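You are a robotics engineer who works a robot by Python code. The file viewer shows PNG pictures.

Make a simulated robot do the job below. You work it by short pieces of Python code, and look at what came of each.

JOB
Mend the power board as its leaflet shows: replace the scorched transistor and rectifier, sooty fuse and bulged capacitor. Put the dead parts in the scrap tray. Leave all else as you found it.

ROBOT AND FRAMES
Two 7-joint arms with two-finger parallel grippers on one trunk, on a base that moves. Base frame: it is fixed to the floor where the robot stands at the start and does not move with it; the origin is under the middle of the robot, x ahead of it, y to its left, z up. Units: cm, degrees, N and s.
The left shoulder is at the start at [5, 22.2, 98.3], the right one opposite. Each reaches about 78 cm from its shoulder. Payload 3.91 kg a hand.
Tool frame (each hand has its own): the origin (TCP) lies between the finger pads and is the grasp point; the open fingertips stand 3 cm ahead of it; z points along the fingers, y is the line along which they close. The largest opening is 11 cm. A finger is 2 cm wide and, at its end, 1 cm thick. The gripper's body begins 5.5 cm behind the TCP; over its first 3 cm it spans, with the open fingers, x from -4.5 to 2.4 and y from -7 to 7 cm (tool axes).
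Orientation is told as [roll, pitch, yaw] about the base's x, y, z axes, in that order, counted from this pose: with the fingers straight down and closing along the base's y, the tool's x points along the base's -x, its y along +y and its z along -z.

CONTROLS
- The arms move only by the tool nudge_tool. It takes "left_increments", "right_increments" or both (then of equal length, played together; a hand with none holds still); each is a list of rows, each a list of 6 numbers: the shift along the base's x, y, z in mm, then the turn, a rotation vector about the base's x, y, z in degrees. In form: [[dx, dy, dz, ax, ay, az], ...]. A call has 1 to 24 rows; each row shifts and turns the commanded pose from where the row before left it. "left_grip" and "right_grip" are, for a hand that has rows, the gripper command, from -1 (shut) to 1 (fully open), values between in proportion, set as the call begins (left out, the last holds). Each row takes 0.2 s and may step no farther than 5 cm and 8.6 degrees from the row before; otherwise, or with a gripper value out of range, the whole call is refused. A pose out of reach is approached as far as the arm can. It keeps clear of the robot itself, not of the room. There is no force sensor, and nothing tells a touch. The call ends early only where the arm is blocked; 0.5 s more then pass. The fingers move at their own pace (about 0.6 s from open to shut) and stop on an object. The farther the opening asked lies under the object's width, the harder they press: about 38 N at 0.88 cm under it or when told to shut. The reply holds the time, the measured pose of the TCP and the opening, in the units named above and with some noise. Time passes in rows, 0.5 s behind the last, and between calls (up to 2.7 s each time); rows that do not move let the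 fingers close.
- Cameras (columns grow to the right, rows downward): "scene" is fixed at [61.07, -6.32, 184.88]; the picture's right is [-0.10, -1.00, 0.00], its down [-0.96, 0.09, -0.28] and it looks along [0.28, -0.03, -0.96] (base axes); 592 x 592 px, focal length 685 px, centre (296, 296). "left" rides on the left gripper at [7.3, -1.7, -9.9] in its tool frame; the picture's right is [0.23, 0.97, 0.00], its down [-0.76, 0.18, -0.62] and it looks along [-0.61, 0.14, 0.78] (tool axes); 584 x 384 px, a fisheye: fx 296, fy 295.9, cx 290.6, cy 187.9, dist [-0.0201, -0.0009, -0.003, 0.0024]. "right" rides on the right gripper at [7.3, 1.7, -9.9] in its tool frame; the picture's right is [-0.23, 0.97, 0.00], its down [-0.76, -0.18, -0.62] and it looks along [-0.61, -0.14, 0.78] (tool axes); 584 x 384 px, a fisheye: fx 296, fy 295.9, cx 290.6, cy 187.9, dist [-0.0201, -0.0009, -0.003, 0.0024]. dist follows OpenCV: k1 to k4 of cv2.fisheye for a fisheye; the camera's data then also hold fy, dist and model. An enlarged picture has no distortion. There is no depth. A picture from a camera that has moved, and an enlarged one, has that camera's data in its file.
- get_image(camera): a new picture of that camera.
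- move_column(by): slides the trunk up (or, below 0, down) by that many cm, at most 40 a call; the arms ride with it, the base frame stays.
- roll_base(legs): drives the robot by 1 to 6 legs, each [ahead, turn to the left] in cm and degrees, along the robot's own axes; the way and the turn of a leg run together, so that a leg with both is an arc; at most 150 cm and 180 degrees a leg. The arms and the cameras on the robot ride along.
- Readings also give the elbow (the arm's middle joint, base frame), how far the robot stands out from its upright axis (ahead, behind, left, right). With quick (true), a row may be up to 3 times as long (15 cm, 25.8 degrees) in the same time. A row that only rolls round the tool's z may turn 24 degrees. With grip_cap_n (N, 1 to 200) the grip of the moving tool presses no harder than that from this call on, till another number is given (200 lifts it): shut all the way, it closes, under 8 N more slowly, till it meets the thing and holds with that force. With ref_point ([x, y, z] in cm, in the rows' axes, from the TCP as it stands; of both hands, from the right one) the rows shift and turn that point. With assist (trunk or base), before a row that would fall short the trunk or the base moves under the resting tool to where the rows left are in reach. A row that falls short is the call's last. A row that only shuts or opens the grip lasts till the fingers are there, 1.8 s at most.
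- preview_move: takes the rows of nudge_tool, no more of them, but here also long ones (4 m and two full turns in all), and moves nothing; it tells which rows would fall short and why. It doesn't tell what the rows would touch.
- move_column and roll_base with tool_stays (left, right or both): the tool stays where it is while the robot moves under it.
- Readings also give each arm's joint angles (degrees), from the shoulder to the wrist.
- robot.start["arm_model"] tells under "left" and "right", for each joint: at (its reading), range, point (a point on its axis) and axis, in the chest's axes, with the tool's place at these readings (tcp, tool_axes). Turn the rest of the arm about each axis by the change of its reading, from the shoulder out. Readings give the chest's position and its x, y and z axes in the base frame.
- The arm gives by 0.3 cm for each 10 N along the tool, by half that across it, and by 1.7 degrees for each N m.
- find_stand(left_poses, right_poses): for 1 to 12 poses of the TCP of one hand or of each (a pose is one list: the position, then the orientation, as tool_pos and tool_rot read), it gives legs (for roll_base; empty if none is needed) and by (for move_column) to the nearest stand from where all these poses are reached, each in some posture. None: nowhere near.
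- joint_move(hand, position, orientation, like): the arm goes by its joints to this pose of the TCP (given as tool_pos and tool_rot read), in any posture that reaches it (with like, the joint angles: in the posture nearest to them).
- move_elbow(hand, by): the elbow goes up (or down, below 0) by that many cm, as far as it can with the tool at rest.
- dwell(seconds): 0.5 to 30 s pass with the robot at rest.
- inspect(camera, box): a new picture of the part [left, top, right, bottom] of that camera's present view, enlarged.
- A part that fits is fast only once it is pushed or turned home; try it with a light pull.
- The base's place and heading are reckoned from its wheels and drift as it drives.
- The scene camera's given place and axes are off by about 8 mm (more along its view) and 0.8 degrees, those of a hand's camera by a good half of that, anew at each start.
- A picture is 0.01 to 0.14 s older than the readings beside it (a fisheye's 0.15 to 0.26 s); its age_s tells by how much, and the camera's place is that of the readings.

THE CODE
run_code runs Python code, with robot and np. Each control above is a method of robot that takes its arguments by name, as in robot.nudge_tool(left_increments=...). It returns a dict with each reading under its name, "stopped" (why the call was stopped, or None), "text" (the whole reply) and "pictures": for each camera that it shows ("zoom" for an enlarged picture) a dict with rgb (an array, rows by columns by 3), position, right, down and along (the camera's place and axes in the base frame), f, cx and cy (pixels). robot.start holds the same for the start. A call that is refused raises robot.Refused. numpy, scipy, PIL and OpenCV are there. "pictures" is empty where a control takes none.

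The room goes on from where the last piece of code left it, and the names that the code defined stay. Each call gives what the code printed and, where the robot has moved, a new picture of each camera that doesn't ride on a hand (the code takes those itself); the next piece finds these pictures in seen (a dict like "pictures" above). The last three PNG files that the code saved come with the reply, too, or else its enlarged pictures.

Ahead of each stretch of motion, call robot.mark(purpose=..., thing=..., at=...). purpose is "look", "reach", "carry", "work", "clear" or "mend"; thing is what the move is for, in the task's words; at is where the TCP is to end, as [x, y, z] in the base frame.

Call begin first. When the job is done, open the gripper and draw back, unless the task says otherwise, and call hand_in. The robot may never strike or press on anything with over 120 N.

Request:
begin()

```text
The code runs in /workdir/runs/start0.
t: 0.0
left_tool_pos: [44.89, 12.35, 103.2]
left_tool_rot: [-0.1, 0.0, 0.1]
left_gripper_width: 11.03
left_joint angles: [132.9, 25.3, -108.8, 79.6, 127.2, -98.6, 50.7]
left_elbow: [25.34, 33.15, 116.54]
right_tool_pos: [31.17, -14.07, 102.83]
right_tool_rot: [0.1, 0.0, -0.2]
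right_gripper_width: 11.02
right_joint angles: [136.7, 41.5, -95.7, 112.0, -48.0, 100.2, -107.3]
right_elbow: [21.36, -40.64, 115.36]
trunk travel left (down, up): [-22.5, 25.7]
robot x, y, heading: [0.42, -0.0, -0.2]
stands out: [49.7, 29.3, 40.4, 46.5]
chest position: [-0.03, 0.11, 98.24]
chest axes: [[1.0, 0.0, 0.0], [0.0, 1.0, 0.0], [0.0, 0.0, 1.0]]
at 0 s; pictures: scene
```

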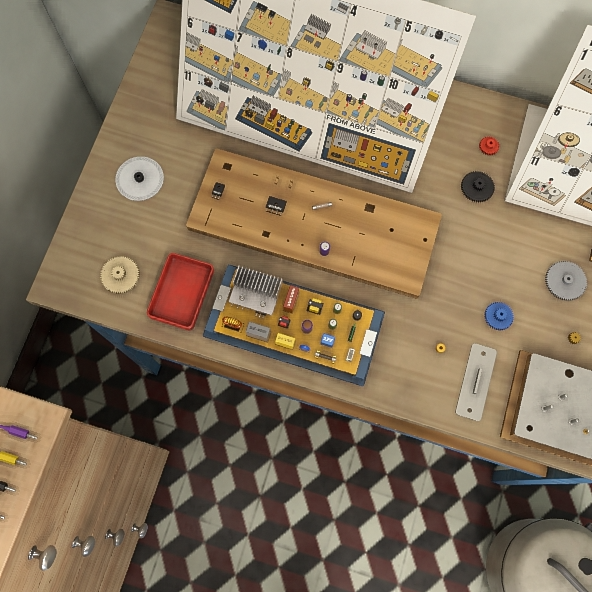

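```python
print(robot.start.keys())
print(robot.start['text'])
print(robot.start['arm_model'])
from PIL import Image
def sv(p,name,sc=1):
    im=Image.fromarray(p['rgb'])
    if sc!=1: im=im.resize((int(im.width*sc),int(im.height*sc)),Image.LANCZOS)
    im.save(name)
for n,b in [('a',[195,245,395,400]),('b',[175,130,455,310]),('c',[170,0,480,200])]:
    r=robot.inspect(camera='scene',box=b)
    p=r['pictures']['zoom']; print(p['rgb'].shape,{k:v for k,v in p.items() if k!='rgb'})
    sv(p,n+'.png')
```

```text
dict_keys(['stopped', 'text', 't', 'left_tool_pos', 'left_tool_rot', 'left_gripper_width', 'left_joint angles', 'left_elbow', 'right_tool_pos', 'right_tool_rot', 'right_gripper_width', 'right_joint angles', 'right_elbow', 'trunk travel left (down, up)', 'robot x, y, heading', 'stands out', 'chest position', 'chest axes', 'pictures', 'arm_model'])
t: 0.0
left_tool_pos: [44.89, 12.35, 103.2]
left_tool_rot: [-0.1, 0.0, 0.1]
left_gripper_width: 11.03
left_joint angles: [132.9, 25.3, -108.8, 79.6, 127.2, -98.6, 50.7]
left_elbow: [25.34, 33.15, 116.54]
right_tool_pos: [31.17, -14.07, 102.83]
right_tool_rot: [0.1, 0.0, -0.2]
right_gripper_width: 11.02
right_joint angles: [136.7, 41.5, -95.7, 112.0, -48.0, 100.2, -107.3]
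right_elbow: [21.36, -40.64, 115.36]
trunk travel left (down, up): [-22.5, 25.7]
robot x, y, heading: [0.42, -0.0, -0.2]
stands out: [49.7, 29.3, 40.4, 46.5]
chest position: [-0.03, 0.11, 98.24]
chest axes: [[1.0, 0.0, 0.0], [0.0, 1.0, 0.0], [0.0, 0.0, 1.0]]
{'left': {'at': [132.93, 25.35, -108.77, 79.61, 127.23, -98.63, 50.7], 'range': [[-66.0, 170.0], [-23.0, 147.0], [-147.0, 147.0], [2.0, 144.0], [-164.0, 164.0], [-115.0, 115.0], [-172.0, 172.0]], 'point': [[5.0, 15.78, 0.0], [5.0, 22.22, 0.0], [10.91, 26.05, 5.5], [25.73, 33.25, 18.4], [32.62, 27.36, 20.98], [44.89, 12.39, 23.94], [44.9, 12.38, 18.44]], 'axis': [[0.0, -1.0, 0.0], [-0.6811, 0.0, 0.7322], [-0.6617, -0.4281, -0.6155], [0.544, 0.2908, -0.7871], [-0.6268, 0.7644, -0.1508], [-0.7733, -0.6341, -0.0001], [-0.0005, 0.0005, 1.0]], 'slides': [False, False, False, False, False, False, False], 'tcp': [44.9, 12.38, 4.94], 'tool_axes': [[-1.0, -0.0009, -0.0005], [-0.0009, 1.0, -0.0005], [0.0005, -0.0005, -1.0]]}, 'right': {'at': [136.67, 41.53, -95.66, 112.02, -47.95, 100.16, -107.25], 'range': [[-66.0, 170.0], [-23.0, 147.0], [-147.0, 147.0], [2.0, 144.0], [-164.0, 164.0], [-115.0, 115.0], [-172.0, 172.0]], 'point': [[5.0, -15.78, 0.0], [5.0, -22.22, 0.0], [9.59, -28.14, 4.86], [21.34, -40.47, 17.03], [25.39, -32.48, 19.99], [31.14, -14.09, 23.48], [31.14, -14.08, 17.98]], 'axis': [[0.0, -1.0, 0.0], [0.7274, 0.0, -0.6862], [0.5137, -0.6631, 0.5445], [-0.679, 0.0738, 0.7304], [0.2936, 0.9392, 0.178], [-0.9544, 0.2985, -0.0005], [0.001, 0.0015, -1.0]], 'slides': [False, False, False, False, False, False, False], 'tcp': [31.16, -14.06, 4.48], 'tool_axes': [[-1.0, 0.002, -0.001], [0.002, 1.0, 0.0015], [0.001, 0.0015, -1.0]]}}
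(592, 592, 3) {'position': array([ 61.07,  -6.32, 184.88]), 'right': array([-0.0988, -0.9951,  0.    ]), 'down': array([-0.9554,  0.0949, -0.2796]), 'along': array([ 0.2782, -0.0276, -0.9601]), 'f': 2026.3, 'cx': 299.0, 'cy': 217.6, 'age_s': 0.102}
(592, 592, 3) {'position': array([ 61.07,  -6.32, 184.88]), 'right': array([-0.0988, -0.9951,  0.    ]), 'down': array([-0.9554,  0.0949, -0.2796]), 'along': array([ 0.2782, -0.0276, -0.9601]), 'f': 1447.4, 'cx': 255.8, 'cy': 456.7, 'age_s': 0.102}
(592, 592, 3) {'position': array([ 61.07,  -6.32, 184.88]), 'right': array([-0.0988, -0.9951,  0.    ]), 'down': array([-0.9554,  0.0949, -0.2796]), 'along': array([ 0.2782, -0.0276, -0.9601]), 'f': 1307.3, 'cx': 240.6, 'cy': 565.3, 'age_s': 0.102}
at 0 s; pictures: a.png, b.png, c.png
```

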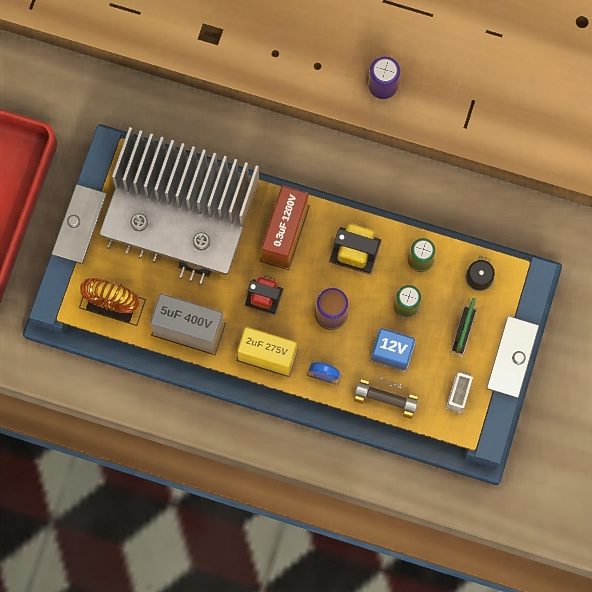

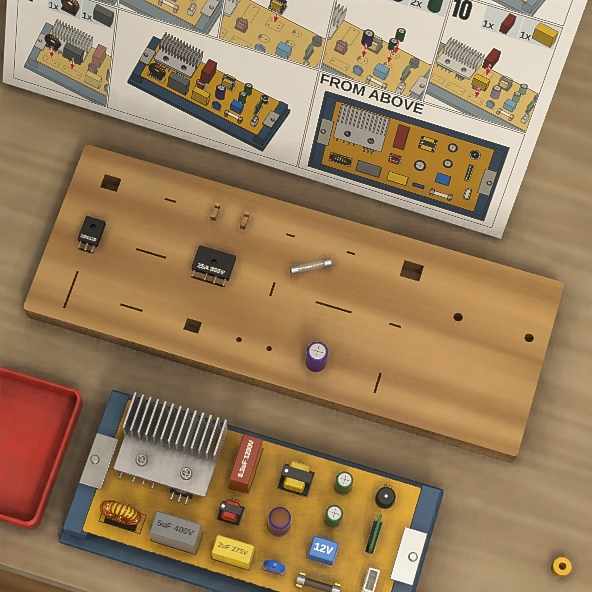

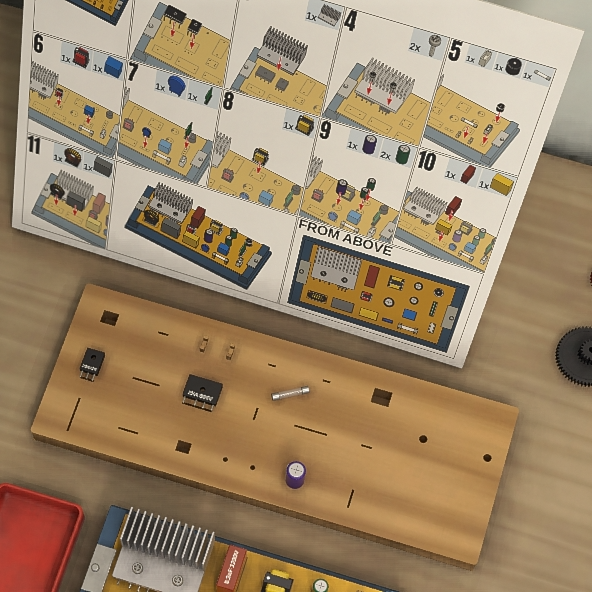

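```python
def zm(cam,b,name,sc=1.5):
    r=robot.inspect(camera=cam,box=b)
    p=r['pictures']['zoom']
    sv(p,name,sc)
    return p
zm('scene',[180,0,290,110],'a.png')
zm('scene',[280,0,390,110],'b.png')
zm('scene',[370,0,480,110],'c.png')
```

```text
at 0 s; pictures: a.png, b.png, c.png
```

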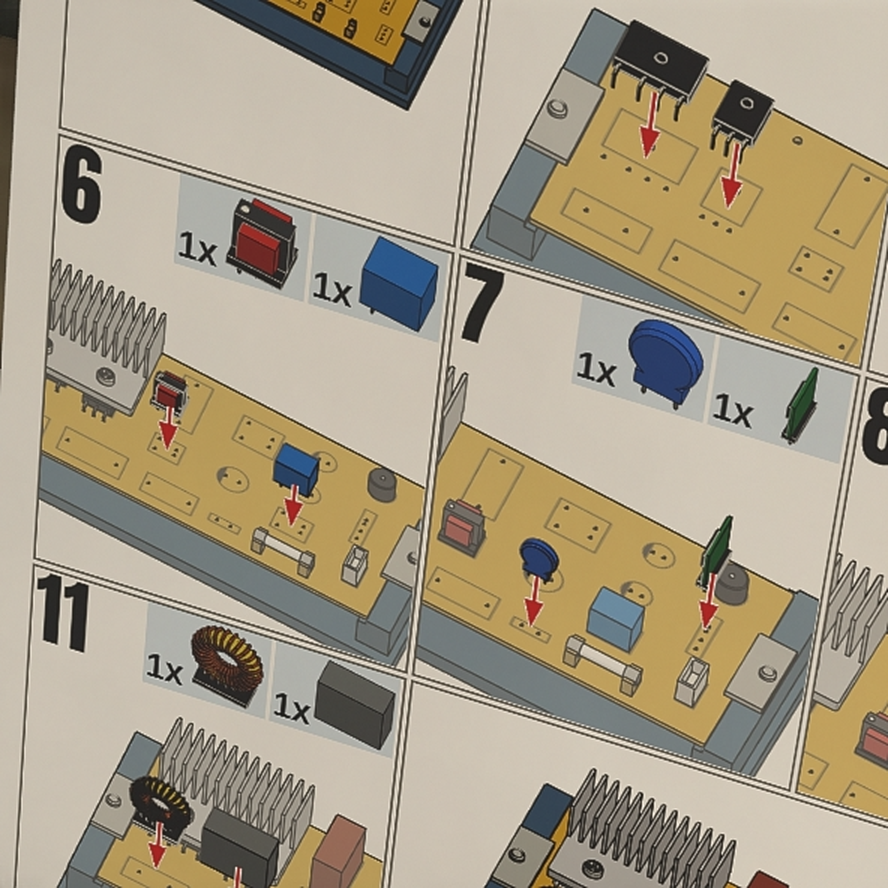

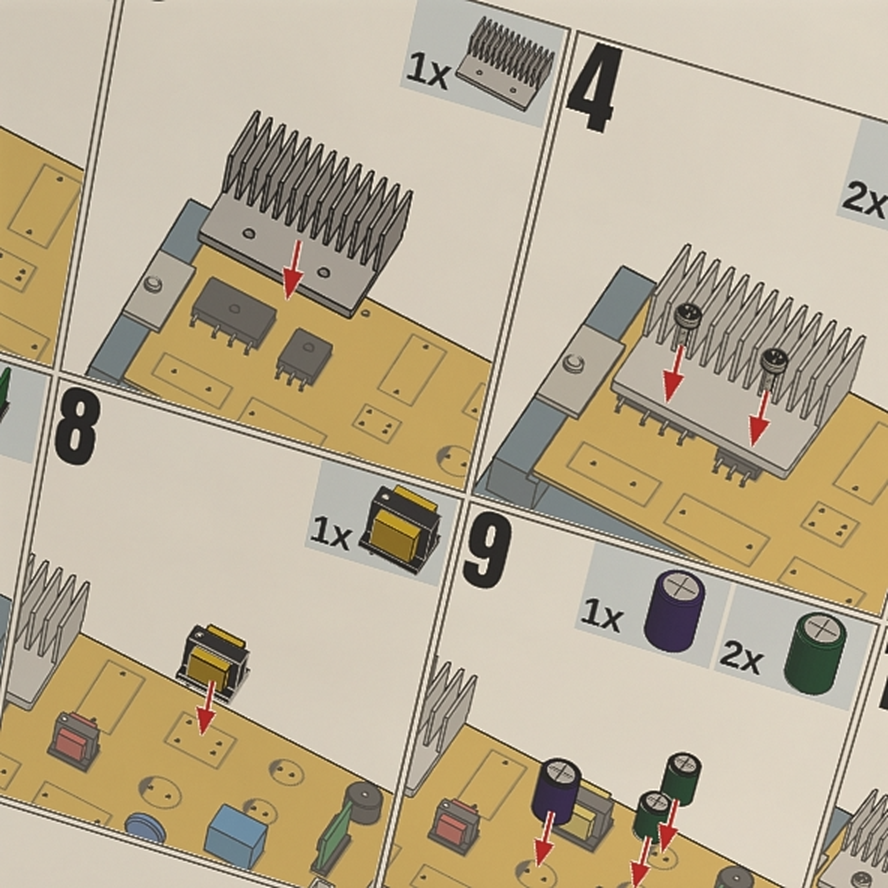

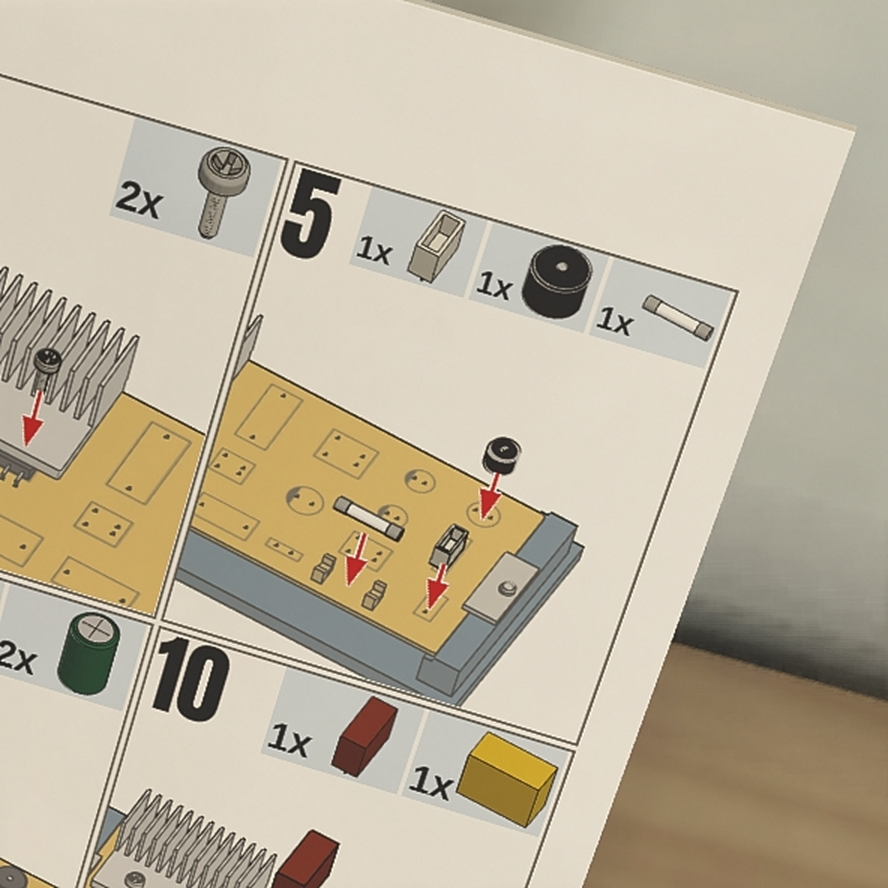

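```python
zm('scene',[315,100,425,195],'a.png')
zm('scene',[205,250,305,350],'b.png')
zm('scene',[285,285,385,385],'c.png')
```

```text
at 0 s; pictures: a.png, b.png, c.png
```

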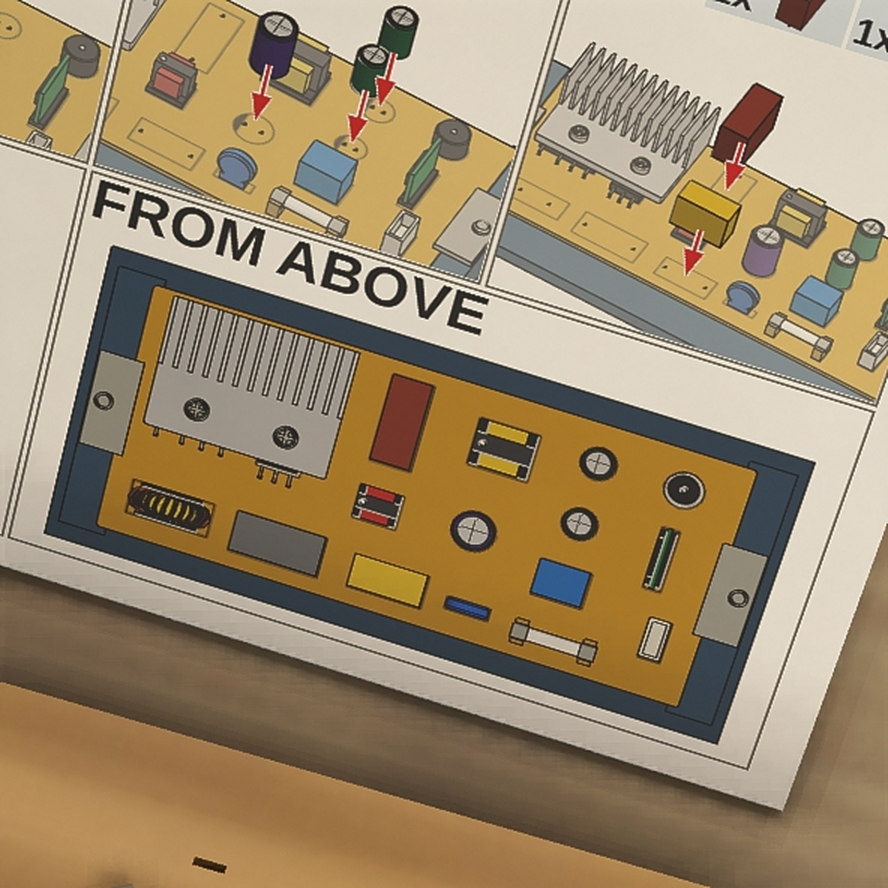

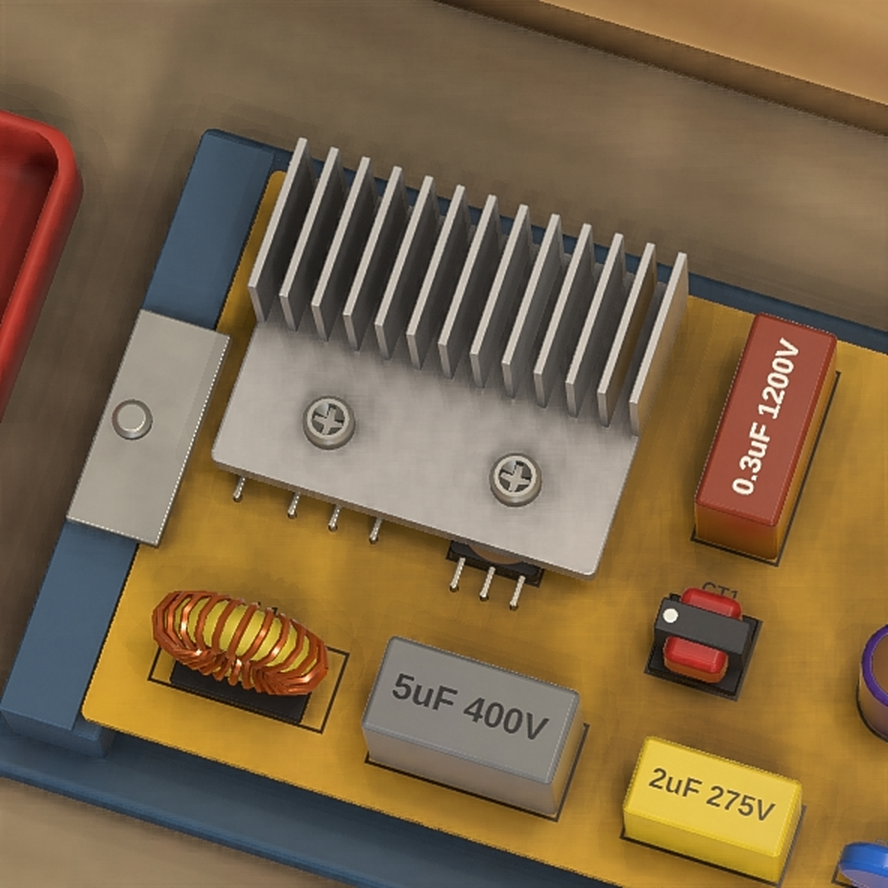

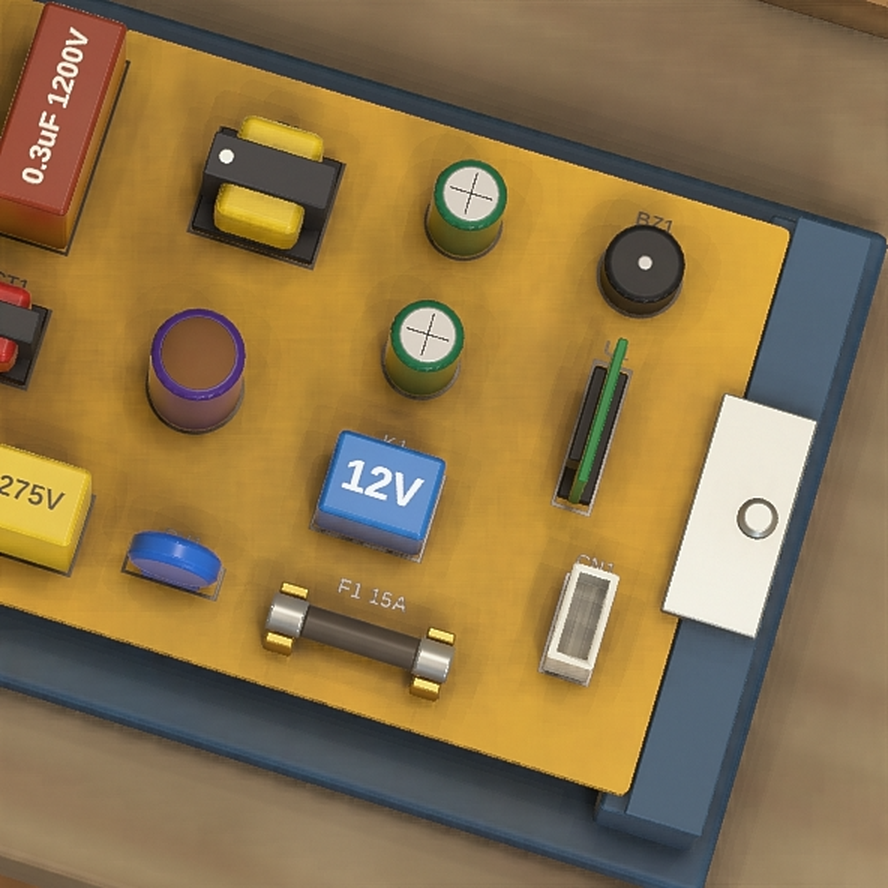

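```python
zm('scene',[195,150,305,250],'a.png')
zm('scene',[290,175,390,275],'b.png')
zm('scene',[0,380,200,592],'c.png')
```

```text
at 0 s; pictures: a.png, b.png, c.png
```

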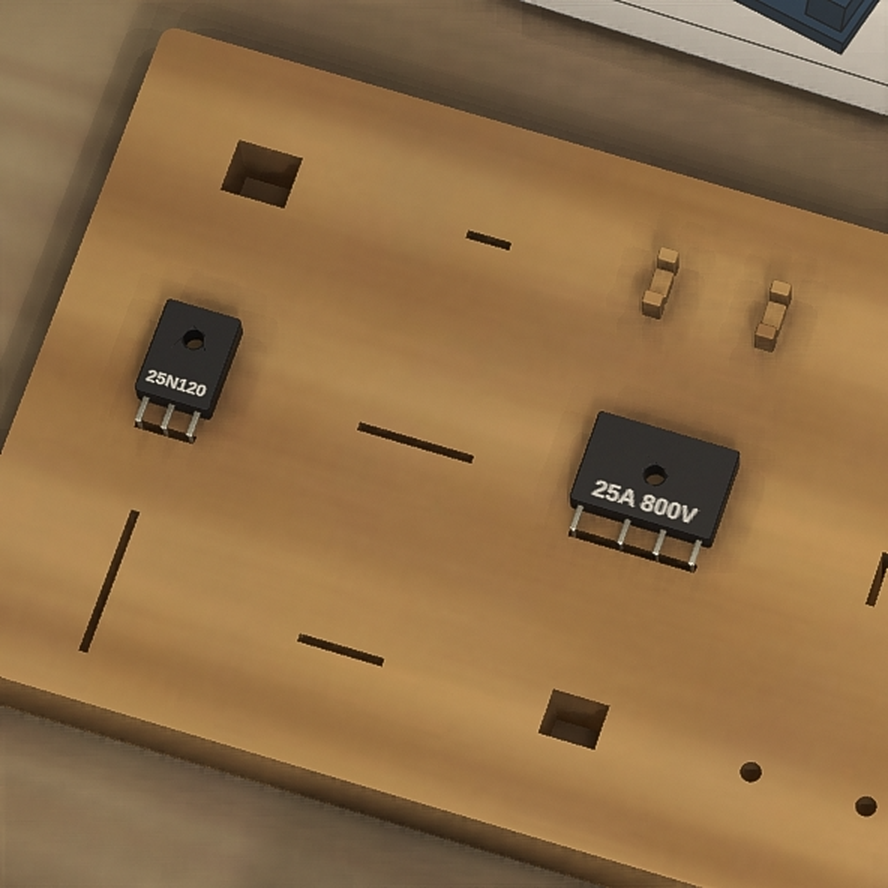

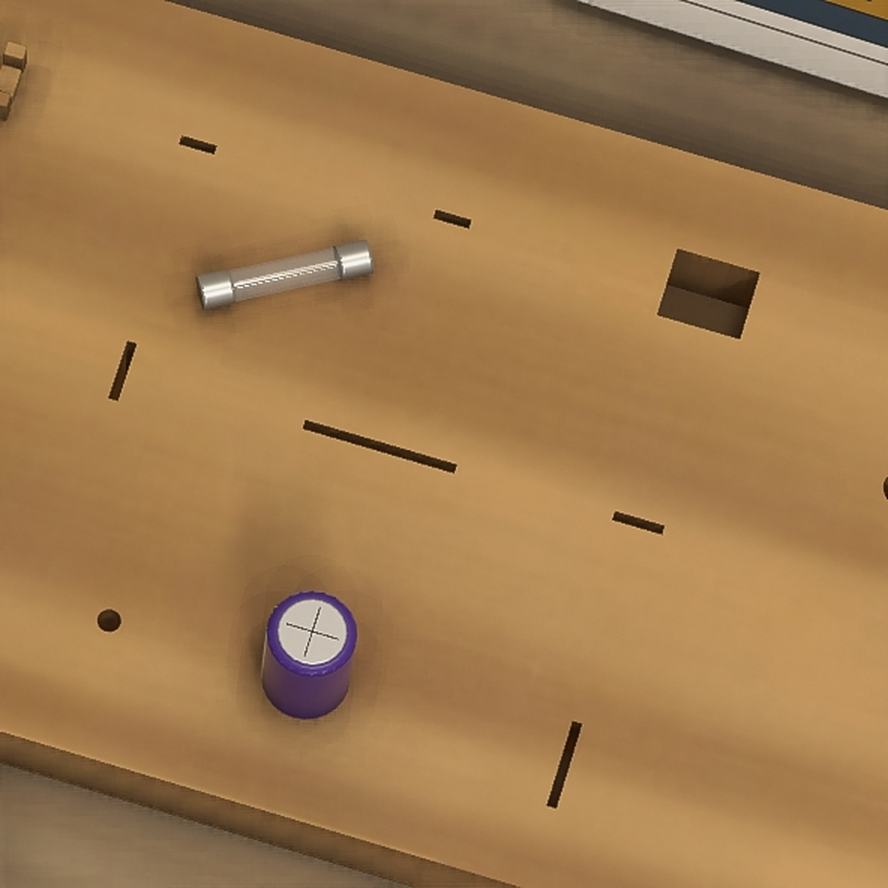

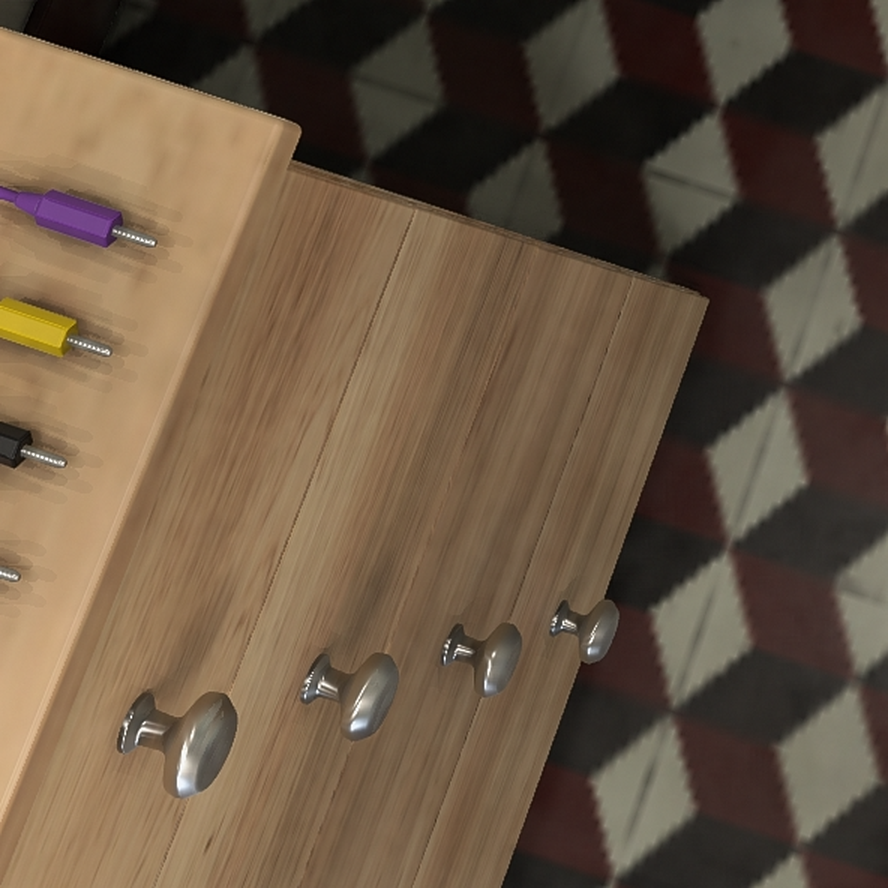

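```python
for c in ['left','right']:
    r=robot.get_image(camera=c); sv(r['pictures'][c],c+'.png',1.7)
zm('scene',[400,230,592,480],'c.png')
```

```text
at 0 s; pictures: left.png, right.png, c.png
```

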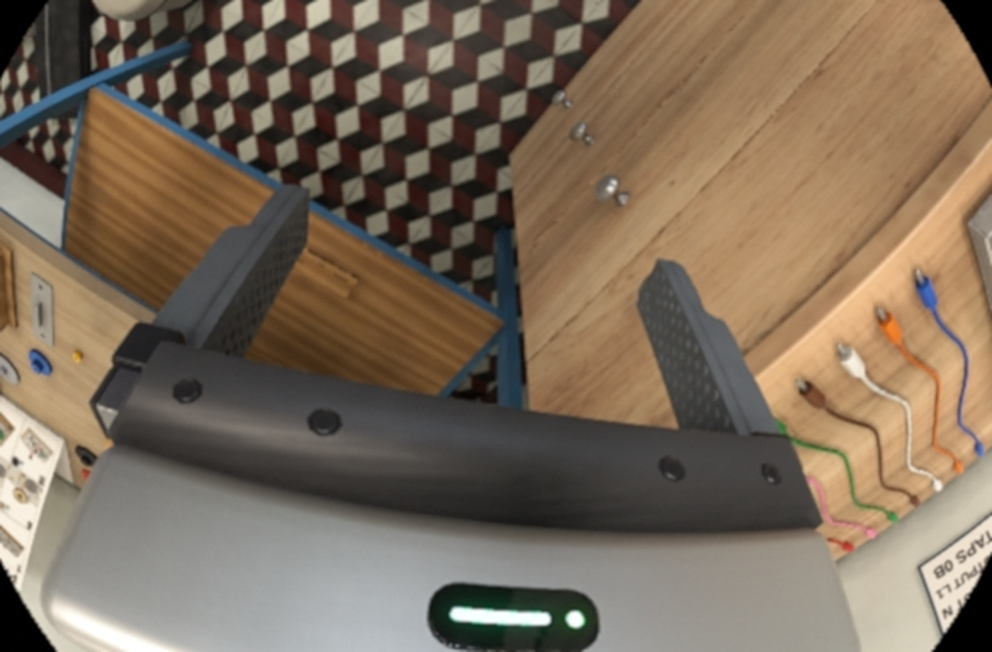

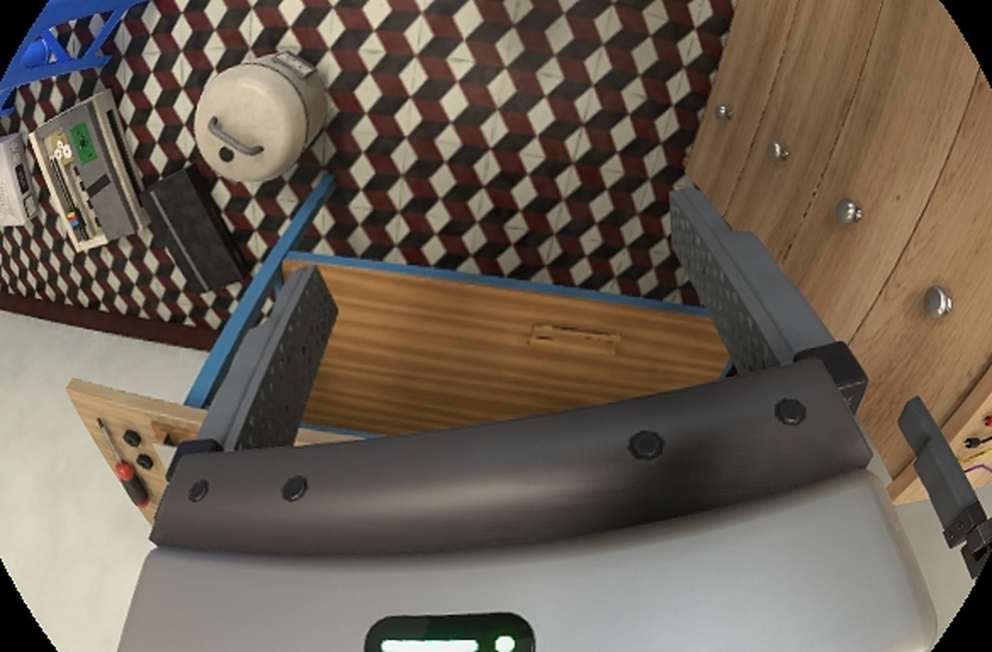

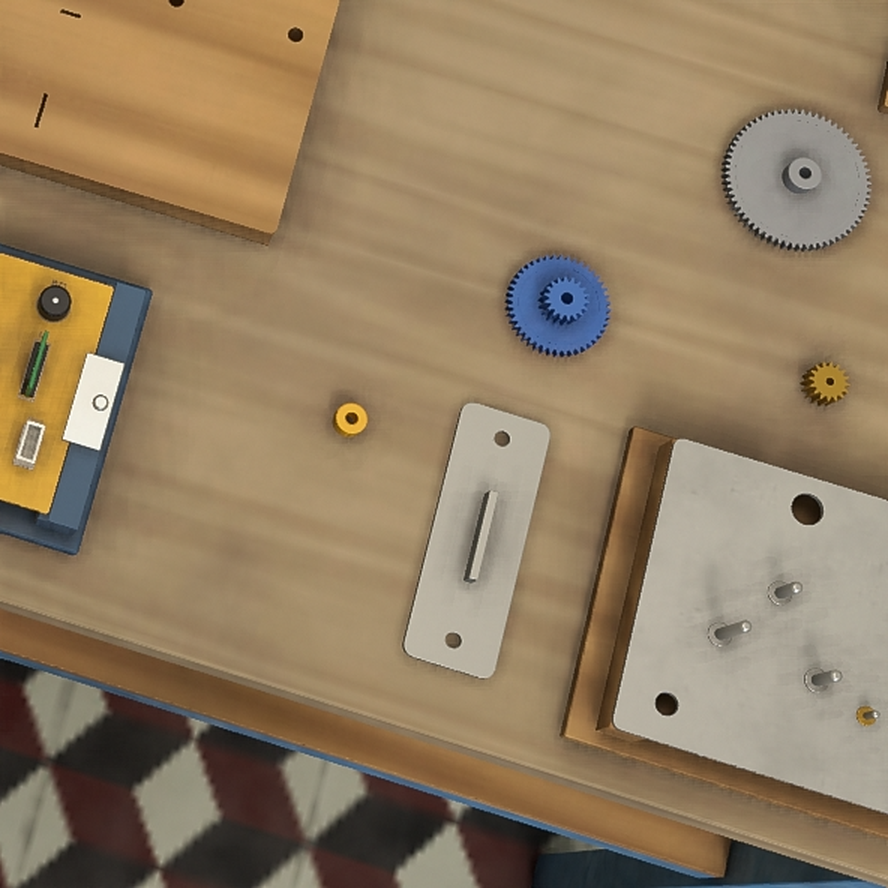

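```python
zm('right',[20,200,130,330],'a.png')
zm('right',[280,150,400,250],'b.png')
zm('left',[0,100,100,350],'c.png')
```

```text
at 0 s; pictures: a.png, b.png, c.png
```

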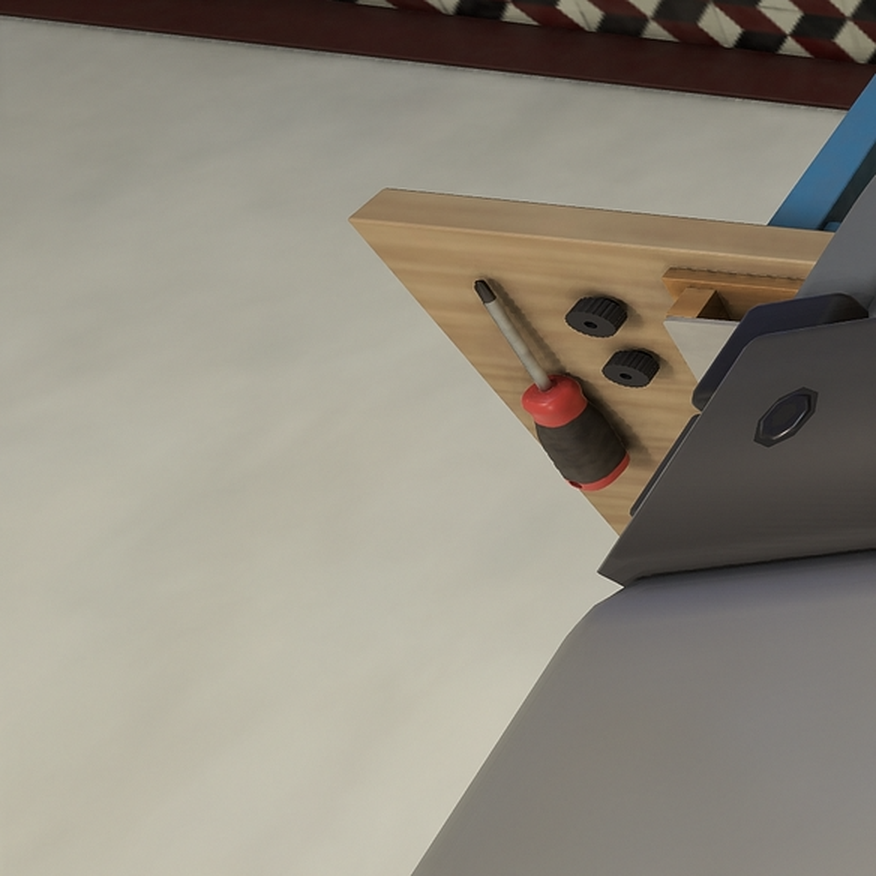

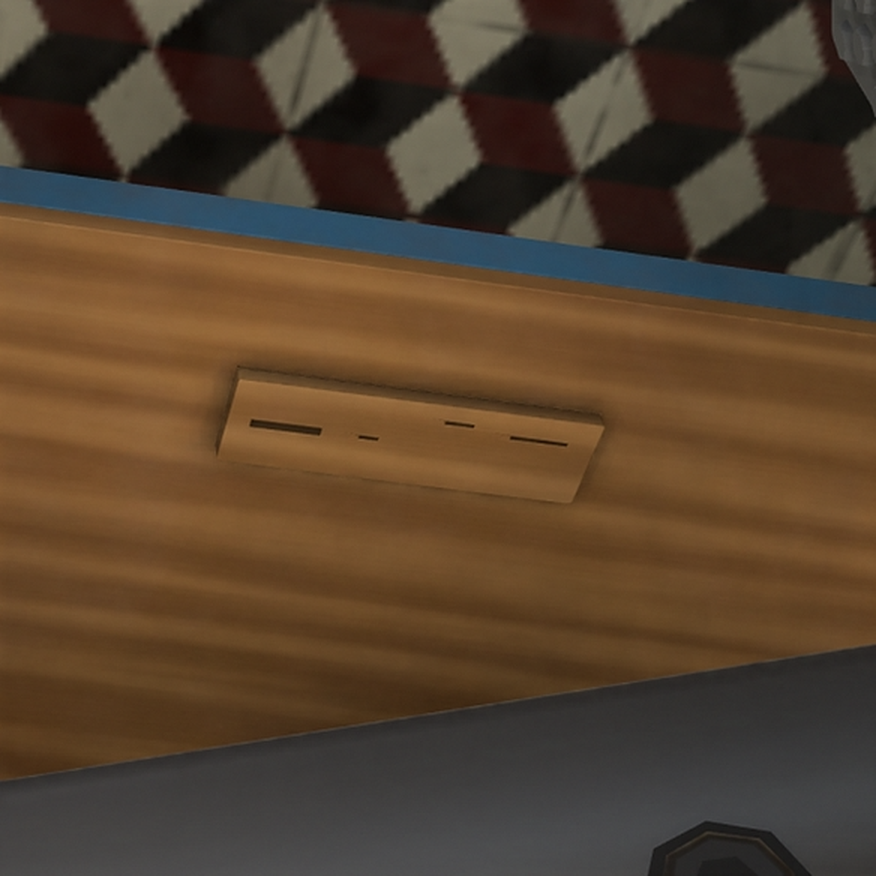

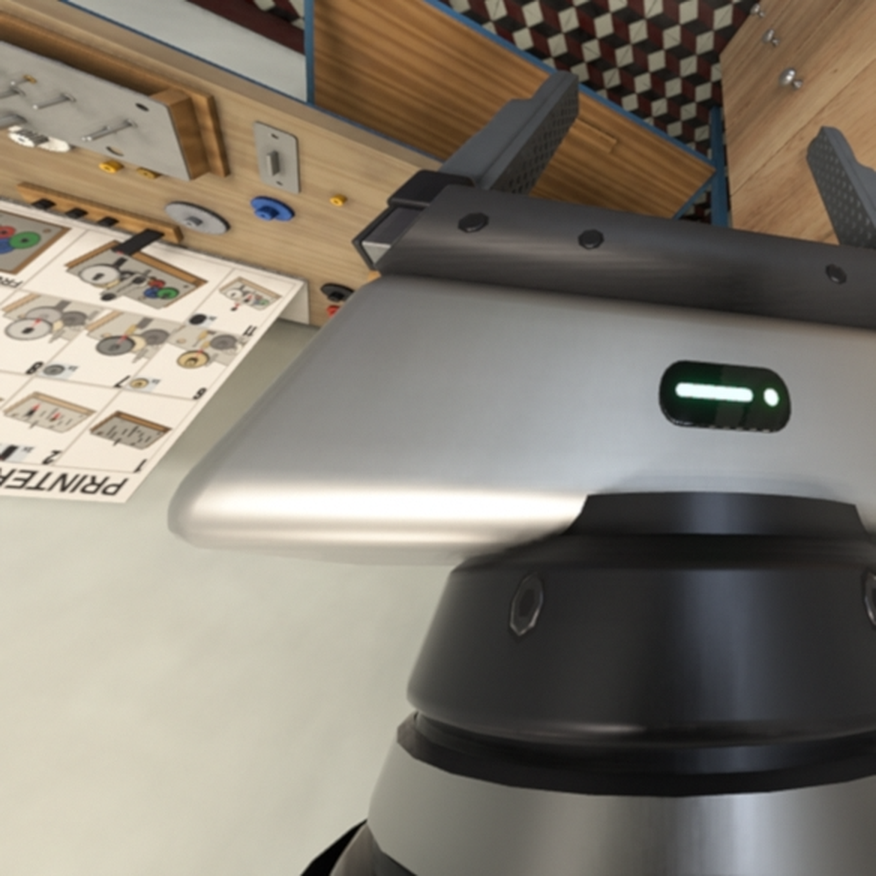

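```python
zm('scene',[490,20,592,125],'a.png')
zm('scene',[490,120,592,230],'b.png')
zm('left',[0,210,70,330],'c.png')
```

```text
at 0 s; pictures: a.png, b.png, c.png
```

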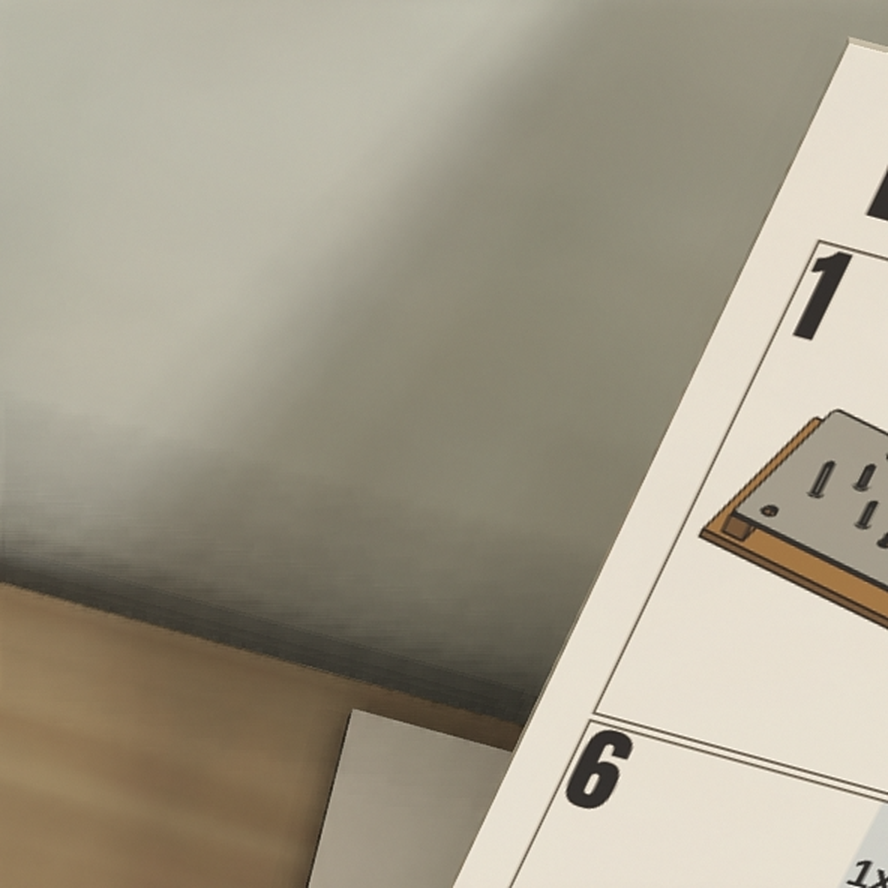

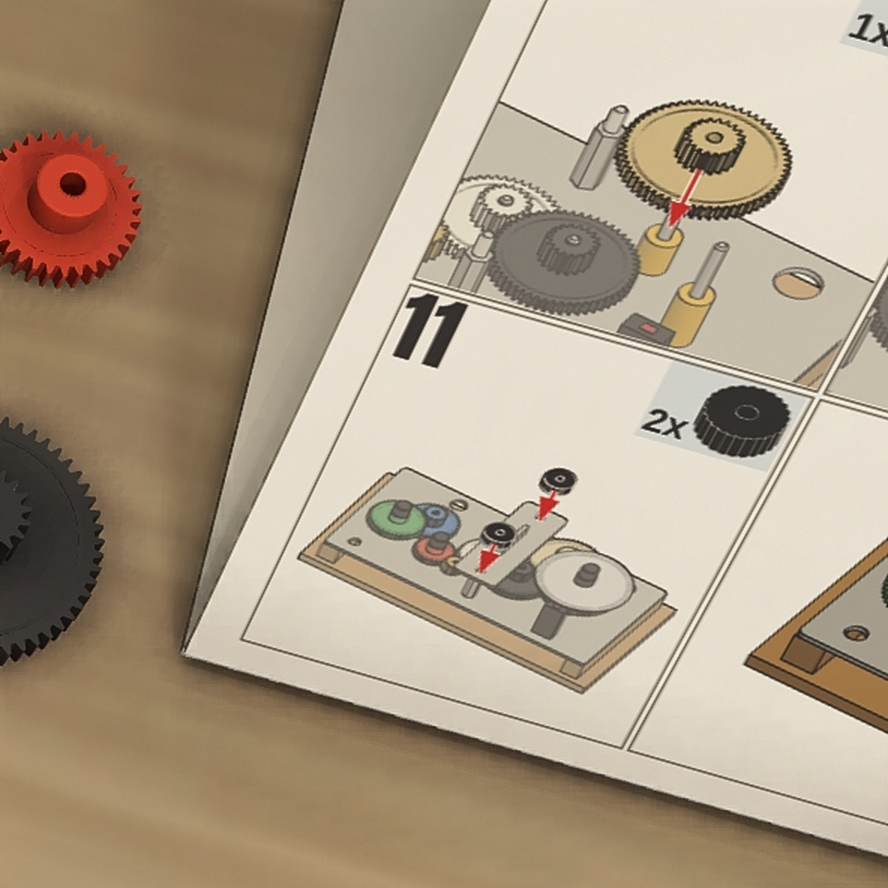

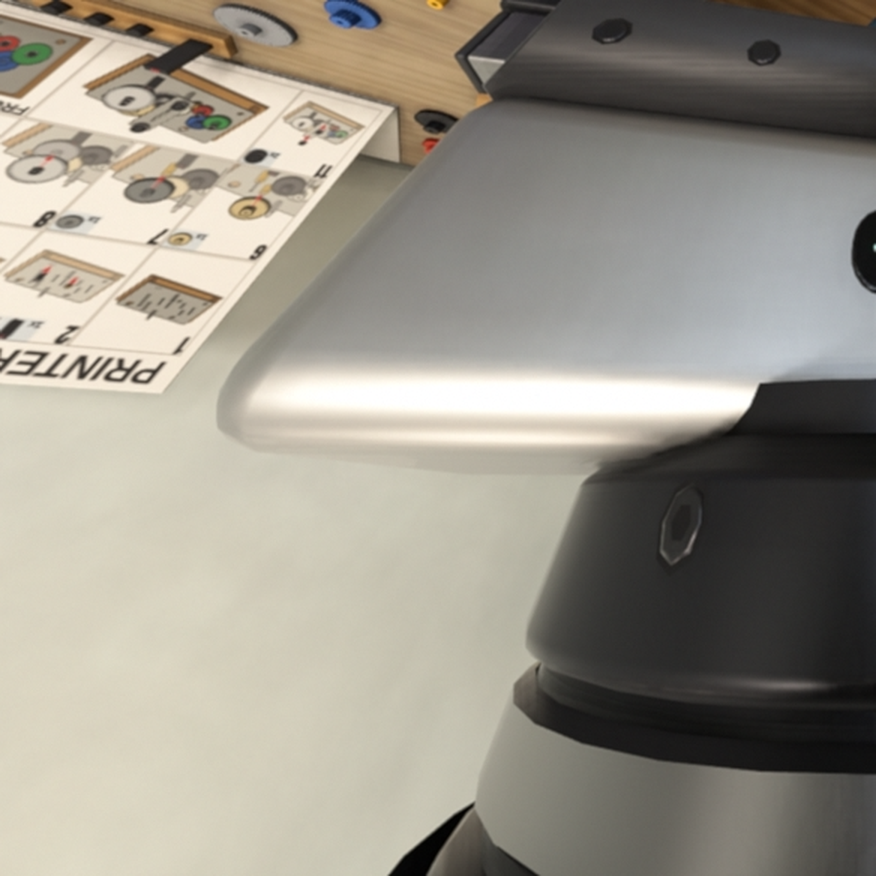

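```python
import cv2
from scipy.spatial.transform import Rotation as Rot
np.set_printoptions(precision=3,suppress=True,linewidth=160)
def ray(p,u,v):
    x=(u-p['cx'])/p['f']; y=(v-p['cy'])/p.get('fy',p['f'])
    if p.get('model') and 'dist' in p and 'fish' in str(p['model']):
        rd=np.hypot(x,y); th=rd; k=p['dist']
        for _ in range(20): th=rd/(1+k[0]*th**2+k[1]*th**4+k[2]*th**6+k[3]*th**8)
        s=np.sin(th)/max(rd,1e-9); d=np.array(p['right'])*x*s+np.array(p['down'])*y*s+np.array(p['along'])*np.cos(th)
    else:
        d=np.array(p['right'])*x+np.array(p['down'])*y+np.array(p['along'])
    return np.array(p['position'],float),d/np.linalg.norm(d)
def atz(p,u,v,z):
    o,d=ray(p,u,v); return o+d*(z-o[2])/d[2]
def tri(rs):
    A=np.zeros((3,3));b=np.zeros(3)
    for o,d in rs:
        M=np.eye(3)-np.outer(d,d);A+=M;b+=M@o
    X=np.linalg.solve(A,b)
    return X,[float(np.linalg.norm(np.cross(X-o,d))) for o,d in rs]
S=robot.get_image(camera='scene')['pictures']['scene']
L0=robot.get_image(camera='left')['pictures']['left']
R0=robot.get_image(camera='right')['pictures']['right']
print({k:v for k,v in L0.items() if k!='rgb'})
zl=zm('left',[0,100,100,350],'c.png'); print({k:v for k,v in zl.items() if k!='rgb'},zl['rgb'].shape)
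print(tri([ray(S,441,348),ray(zl,338/1.5,201/1.5)]))
print(tri([ray(S,501.5,314),ray(zl,266/1.5,212/1.5)]))
print('knob',tri([ray(S,45,556),ray(L0,610/1.7,188/1.7),ray(R0,938/1.7,302/1.7)]))
print('knob',tri([ray(S,45,556),ray(R0,938/1.7,302/1.7)]))
print('cab foot',atz(S,169,451,0),atz(L0,510/1.7,160/1.7,0),atz(R0,686/1.7,175/1.7,0))
```

```text
{'position': array([ 37.61,  10.62, 113.07]), 'right': array([-0.229,  0.974, -0.001]), 'down': array([0.761, 0.179, 0.624]), 'along': array([ 0.607,  0.142, -0.782]), 'f': 296.0, 'cx': 290.6, 'cy': 187.9, 'fy': 295.9, 'dist': array([-0.02 , -0.001, -0.003,  0.002]), 'model': 'fisheye', 'age_s': 0.168}
{'position': array([ 37.61,  10.62, 113.07]), 'right': array([-0.229,  0.974, -0.001]), 'down': array([0.761, 0.179, 0.624]), 'along': array([ 0.607,  0.142, -0.782]), 'f': 220.3, 'cx': 472.3, 'cy': 111.3, 'age_s': 0.168} (584, 584, 3)
(array([ 80.427, -31.151,  80.66 ]), [0.38211747038060423, 0.382117470380595])
(array([ 84.745, -41.402,  81.001]), [0.443378908222079, 0.4433789082220554])
knob (array([53.562, 26.081, 81.955]), [4.478090055380532, 5.98237102190517, 1.945781613479255])
knob (array([56.531, 29.665, 81.542]), [0.23522769399911786, 0.23522769399911733])
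cab foot [75.561 25.924  0.   ] [77.634 23.84   0.   ] [77.324 24.451  0.   ]
at 0 s; pictures: c.png
```

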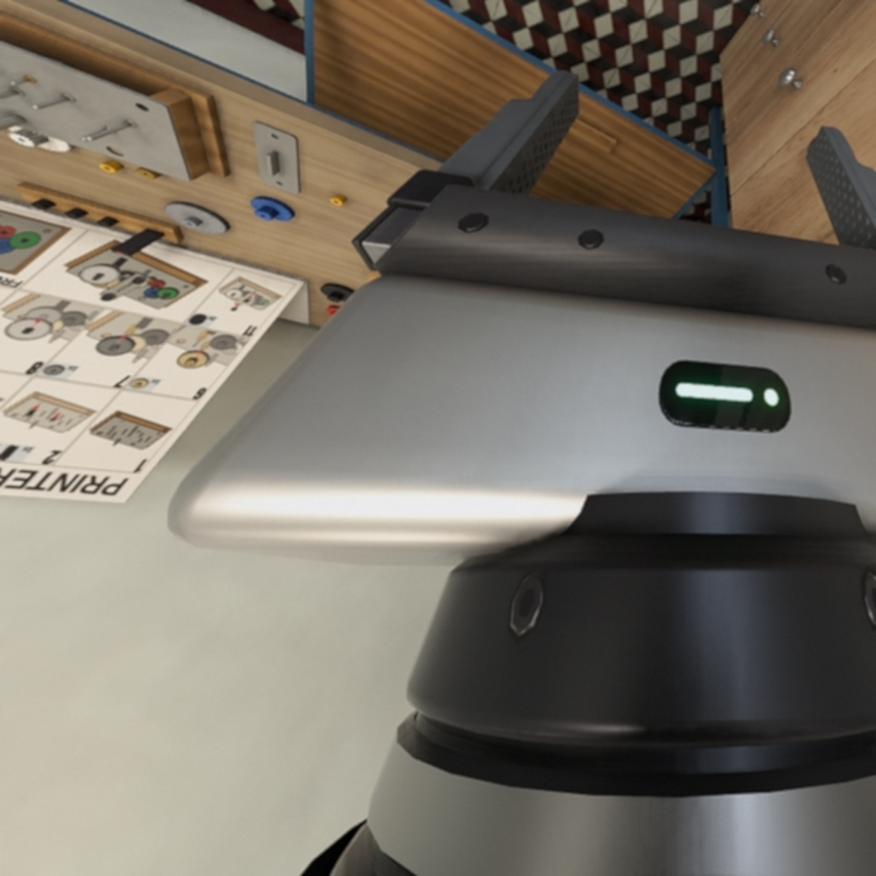

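```python
ZT=80
for n,(u,v,z) in dict(tabL=(27,300,ZT),tabR=(590,475,ZT),trayC=(181,291,ZT+1),tray1=(168,254,ZT+2),tray2=(214,264,ZT+2),tray3=(193,329,ZT+2),tray4=(147,316,ZT+2),
   scr1=(242,297.5,ZT+4),scr2=(263,304,ZT+4),cap=(307,325,ZT+5),fuse=(325.5,356.5,ZT+4),nT=(218,190,ZT+2),nR=(276,205,ZT+2),nF=(322,206,ZT+2),nC=(325,246,ZT+4),
   rackh1=(288,245.5,ZT+2),rackh2=(302.5,250,ZT+2),hs1=(391.5,229.5,ZT+2),hs2=(425,240,ZT+2),leafL=(177,119,ZT),leafR=(412,192,ZT),cabtop=(72,410,92),cabtop2=(0,560,92),can=(560,585,35)).items():
    print(n,atz(S,u,v,z))
print('driver',atz(R0,102/1.7,420/1.7,ZT+.5),atz(R0,140/1.7,502/1.7,ZT+1.5),'corner',atz(R0,67/1.7,386/1.7,ZT))
print('can',tri([ray(S,585,568),ray(R0,227/1.7,155/1.7)]))
print('cabtop',tri([ray(S,37,437),ray(R0,972/1.7,468/1.7)]))
print('leg',atz(R0,328/1.7,178/1.7,0), atz(L0,185/1.7,48/1.7,0),atz(L0,503/1.7,232/1.7,0))
import inspect as _i
print([m for m in dir(robot) if not m.startswith('_')])
```

```text
tabL [95.033 33.371 80.   ]
tabR [ 59.645 -49.982  80.   ]
trayC [93.791  8.737 81.   ]
tray1 [99.833 10.333 82.   ]
tray2 [97.429  3.148 82.   ]
tray3 [87.172  7.068 82.   ]
tray4 [89.948 14.054 82.   ]
scr1 [90.881 -0.954 84.   ]
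scr2 [89.532 -4.071 84.   ]
cap [ 85.337 -10.386  85.   ]
fuse [ 80.483 -12.681  84.   ]
nT [110.151   1.657  82.   ]
nR [106.559  -7.562  82.   ]
nF [105.644 -14.996  82.   ]
nC [ 97.978 -14.552  84.   ]
rackh1 [99.379 -8.836 82.   ]
rackh2 [ 98.389 -11.066  82.   ]
hs1 [100.463 -25.688  82.   ]
hs2 [ 98.143 -30.785  82.   ]
leafL [125.144   7.955  80.   ]
leafR [107.542 -30.394  80.   ]
cabtop [75.042 22.633 92.   ]
cabtop2 [56.938 31.882 92.   ]
can [ 38.38  -57.934  35.   ]
driver [ 53.367 -74.192  80.5  ] [ 72.023 -84.055  81.5  ] corner [ 46.905 -76.795  80.   ]
can (array([ 39.108, -67.797,  27.008]), [1.281270542981583, 1.28127054298158])
cabtop (array([69.712, 28.08 , 96.094]), [2.7814351886966038, 2.781435188696615])
leg [ 58.095 -62.466   0.   ] [ 60.199 -61.58    0.   ] [97.136 26.894  0.   ]
['Refused', 'start']
at 0 s; pictures: none, as the robot has not moved
```

```python
def zavg(cam,b,n=4):
    ps=[robot.inspect(camera=cam,box=b)['pictures']['zoom'] for _ in range(n)]
    p=dict(ps[0]); p['rgb']=np.mean([q['rgb'].astype(float) for q in ps],0).round().astype(np.uint8)
    for k in ['position','right','down','along']: p[k]=np.mean([q[k] for q in ps],0)
    return p
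REF={}
for n,b in dict(bl=[200,255,298,353],br=[288,290,386,388],bm=[250,270,348,368],rl=[198,160,296,258],rm=[270,175,368,273],rr=[350,195,448,293],tray=[135,243,233,341],l9=[310,55,408,153]).items():
    REF[n]=zavg('scene',b)
def crop(p,box,name,sc=4):
    im=Image.fromarray(p['rgb']).crop(box); im=im.resize((int(im.width*sc),int(im.height*sc)),Image.BICUBIC); 
    if name: im.save(name)
    return im
def side(ims,name):
    W=sum(i.width for i in ims);H=max(i.height for i in ims);o=Image.new('RGB',(W,H));x=0
    for i in ims:o.paste(i,(x,0));x+=i.width
    o.save(name)
side([crop(REF['bm'],(285,275,405,395),None,4),crop(REF['rm'],(270,380,390,500),None,4)],'a.png')
crop(REF['l9'],(60,80,400,360),'b.png',3)
crop(REF['bl'],(170,200,450,380),'c.png',4)
```

```text
at 0 s; pictures: a.png, b.png, c.png
```

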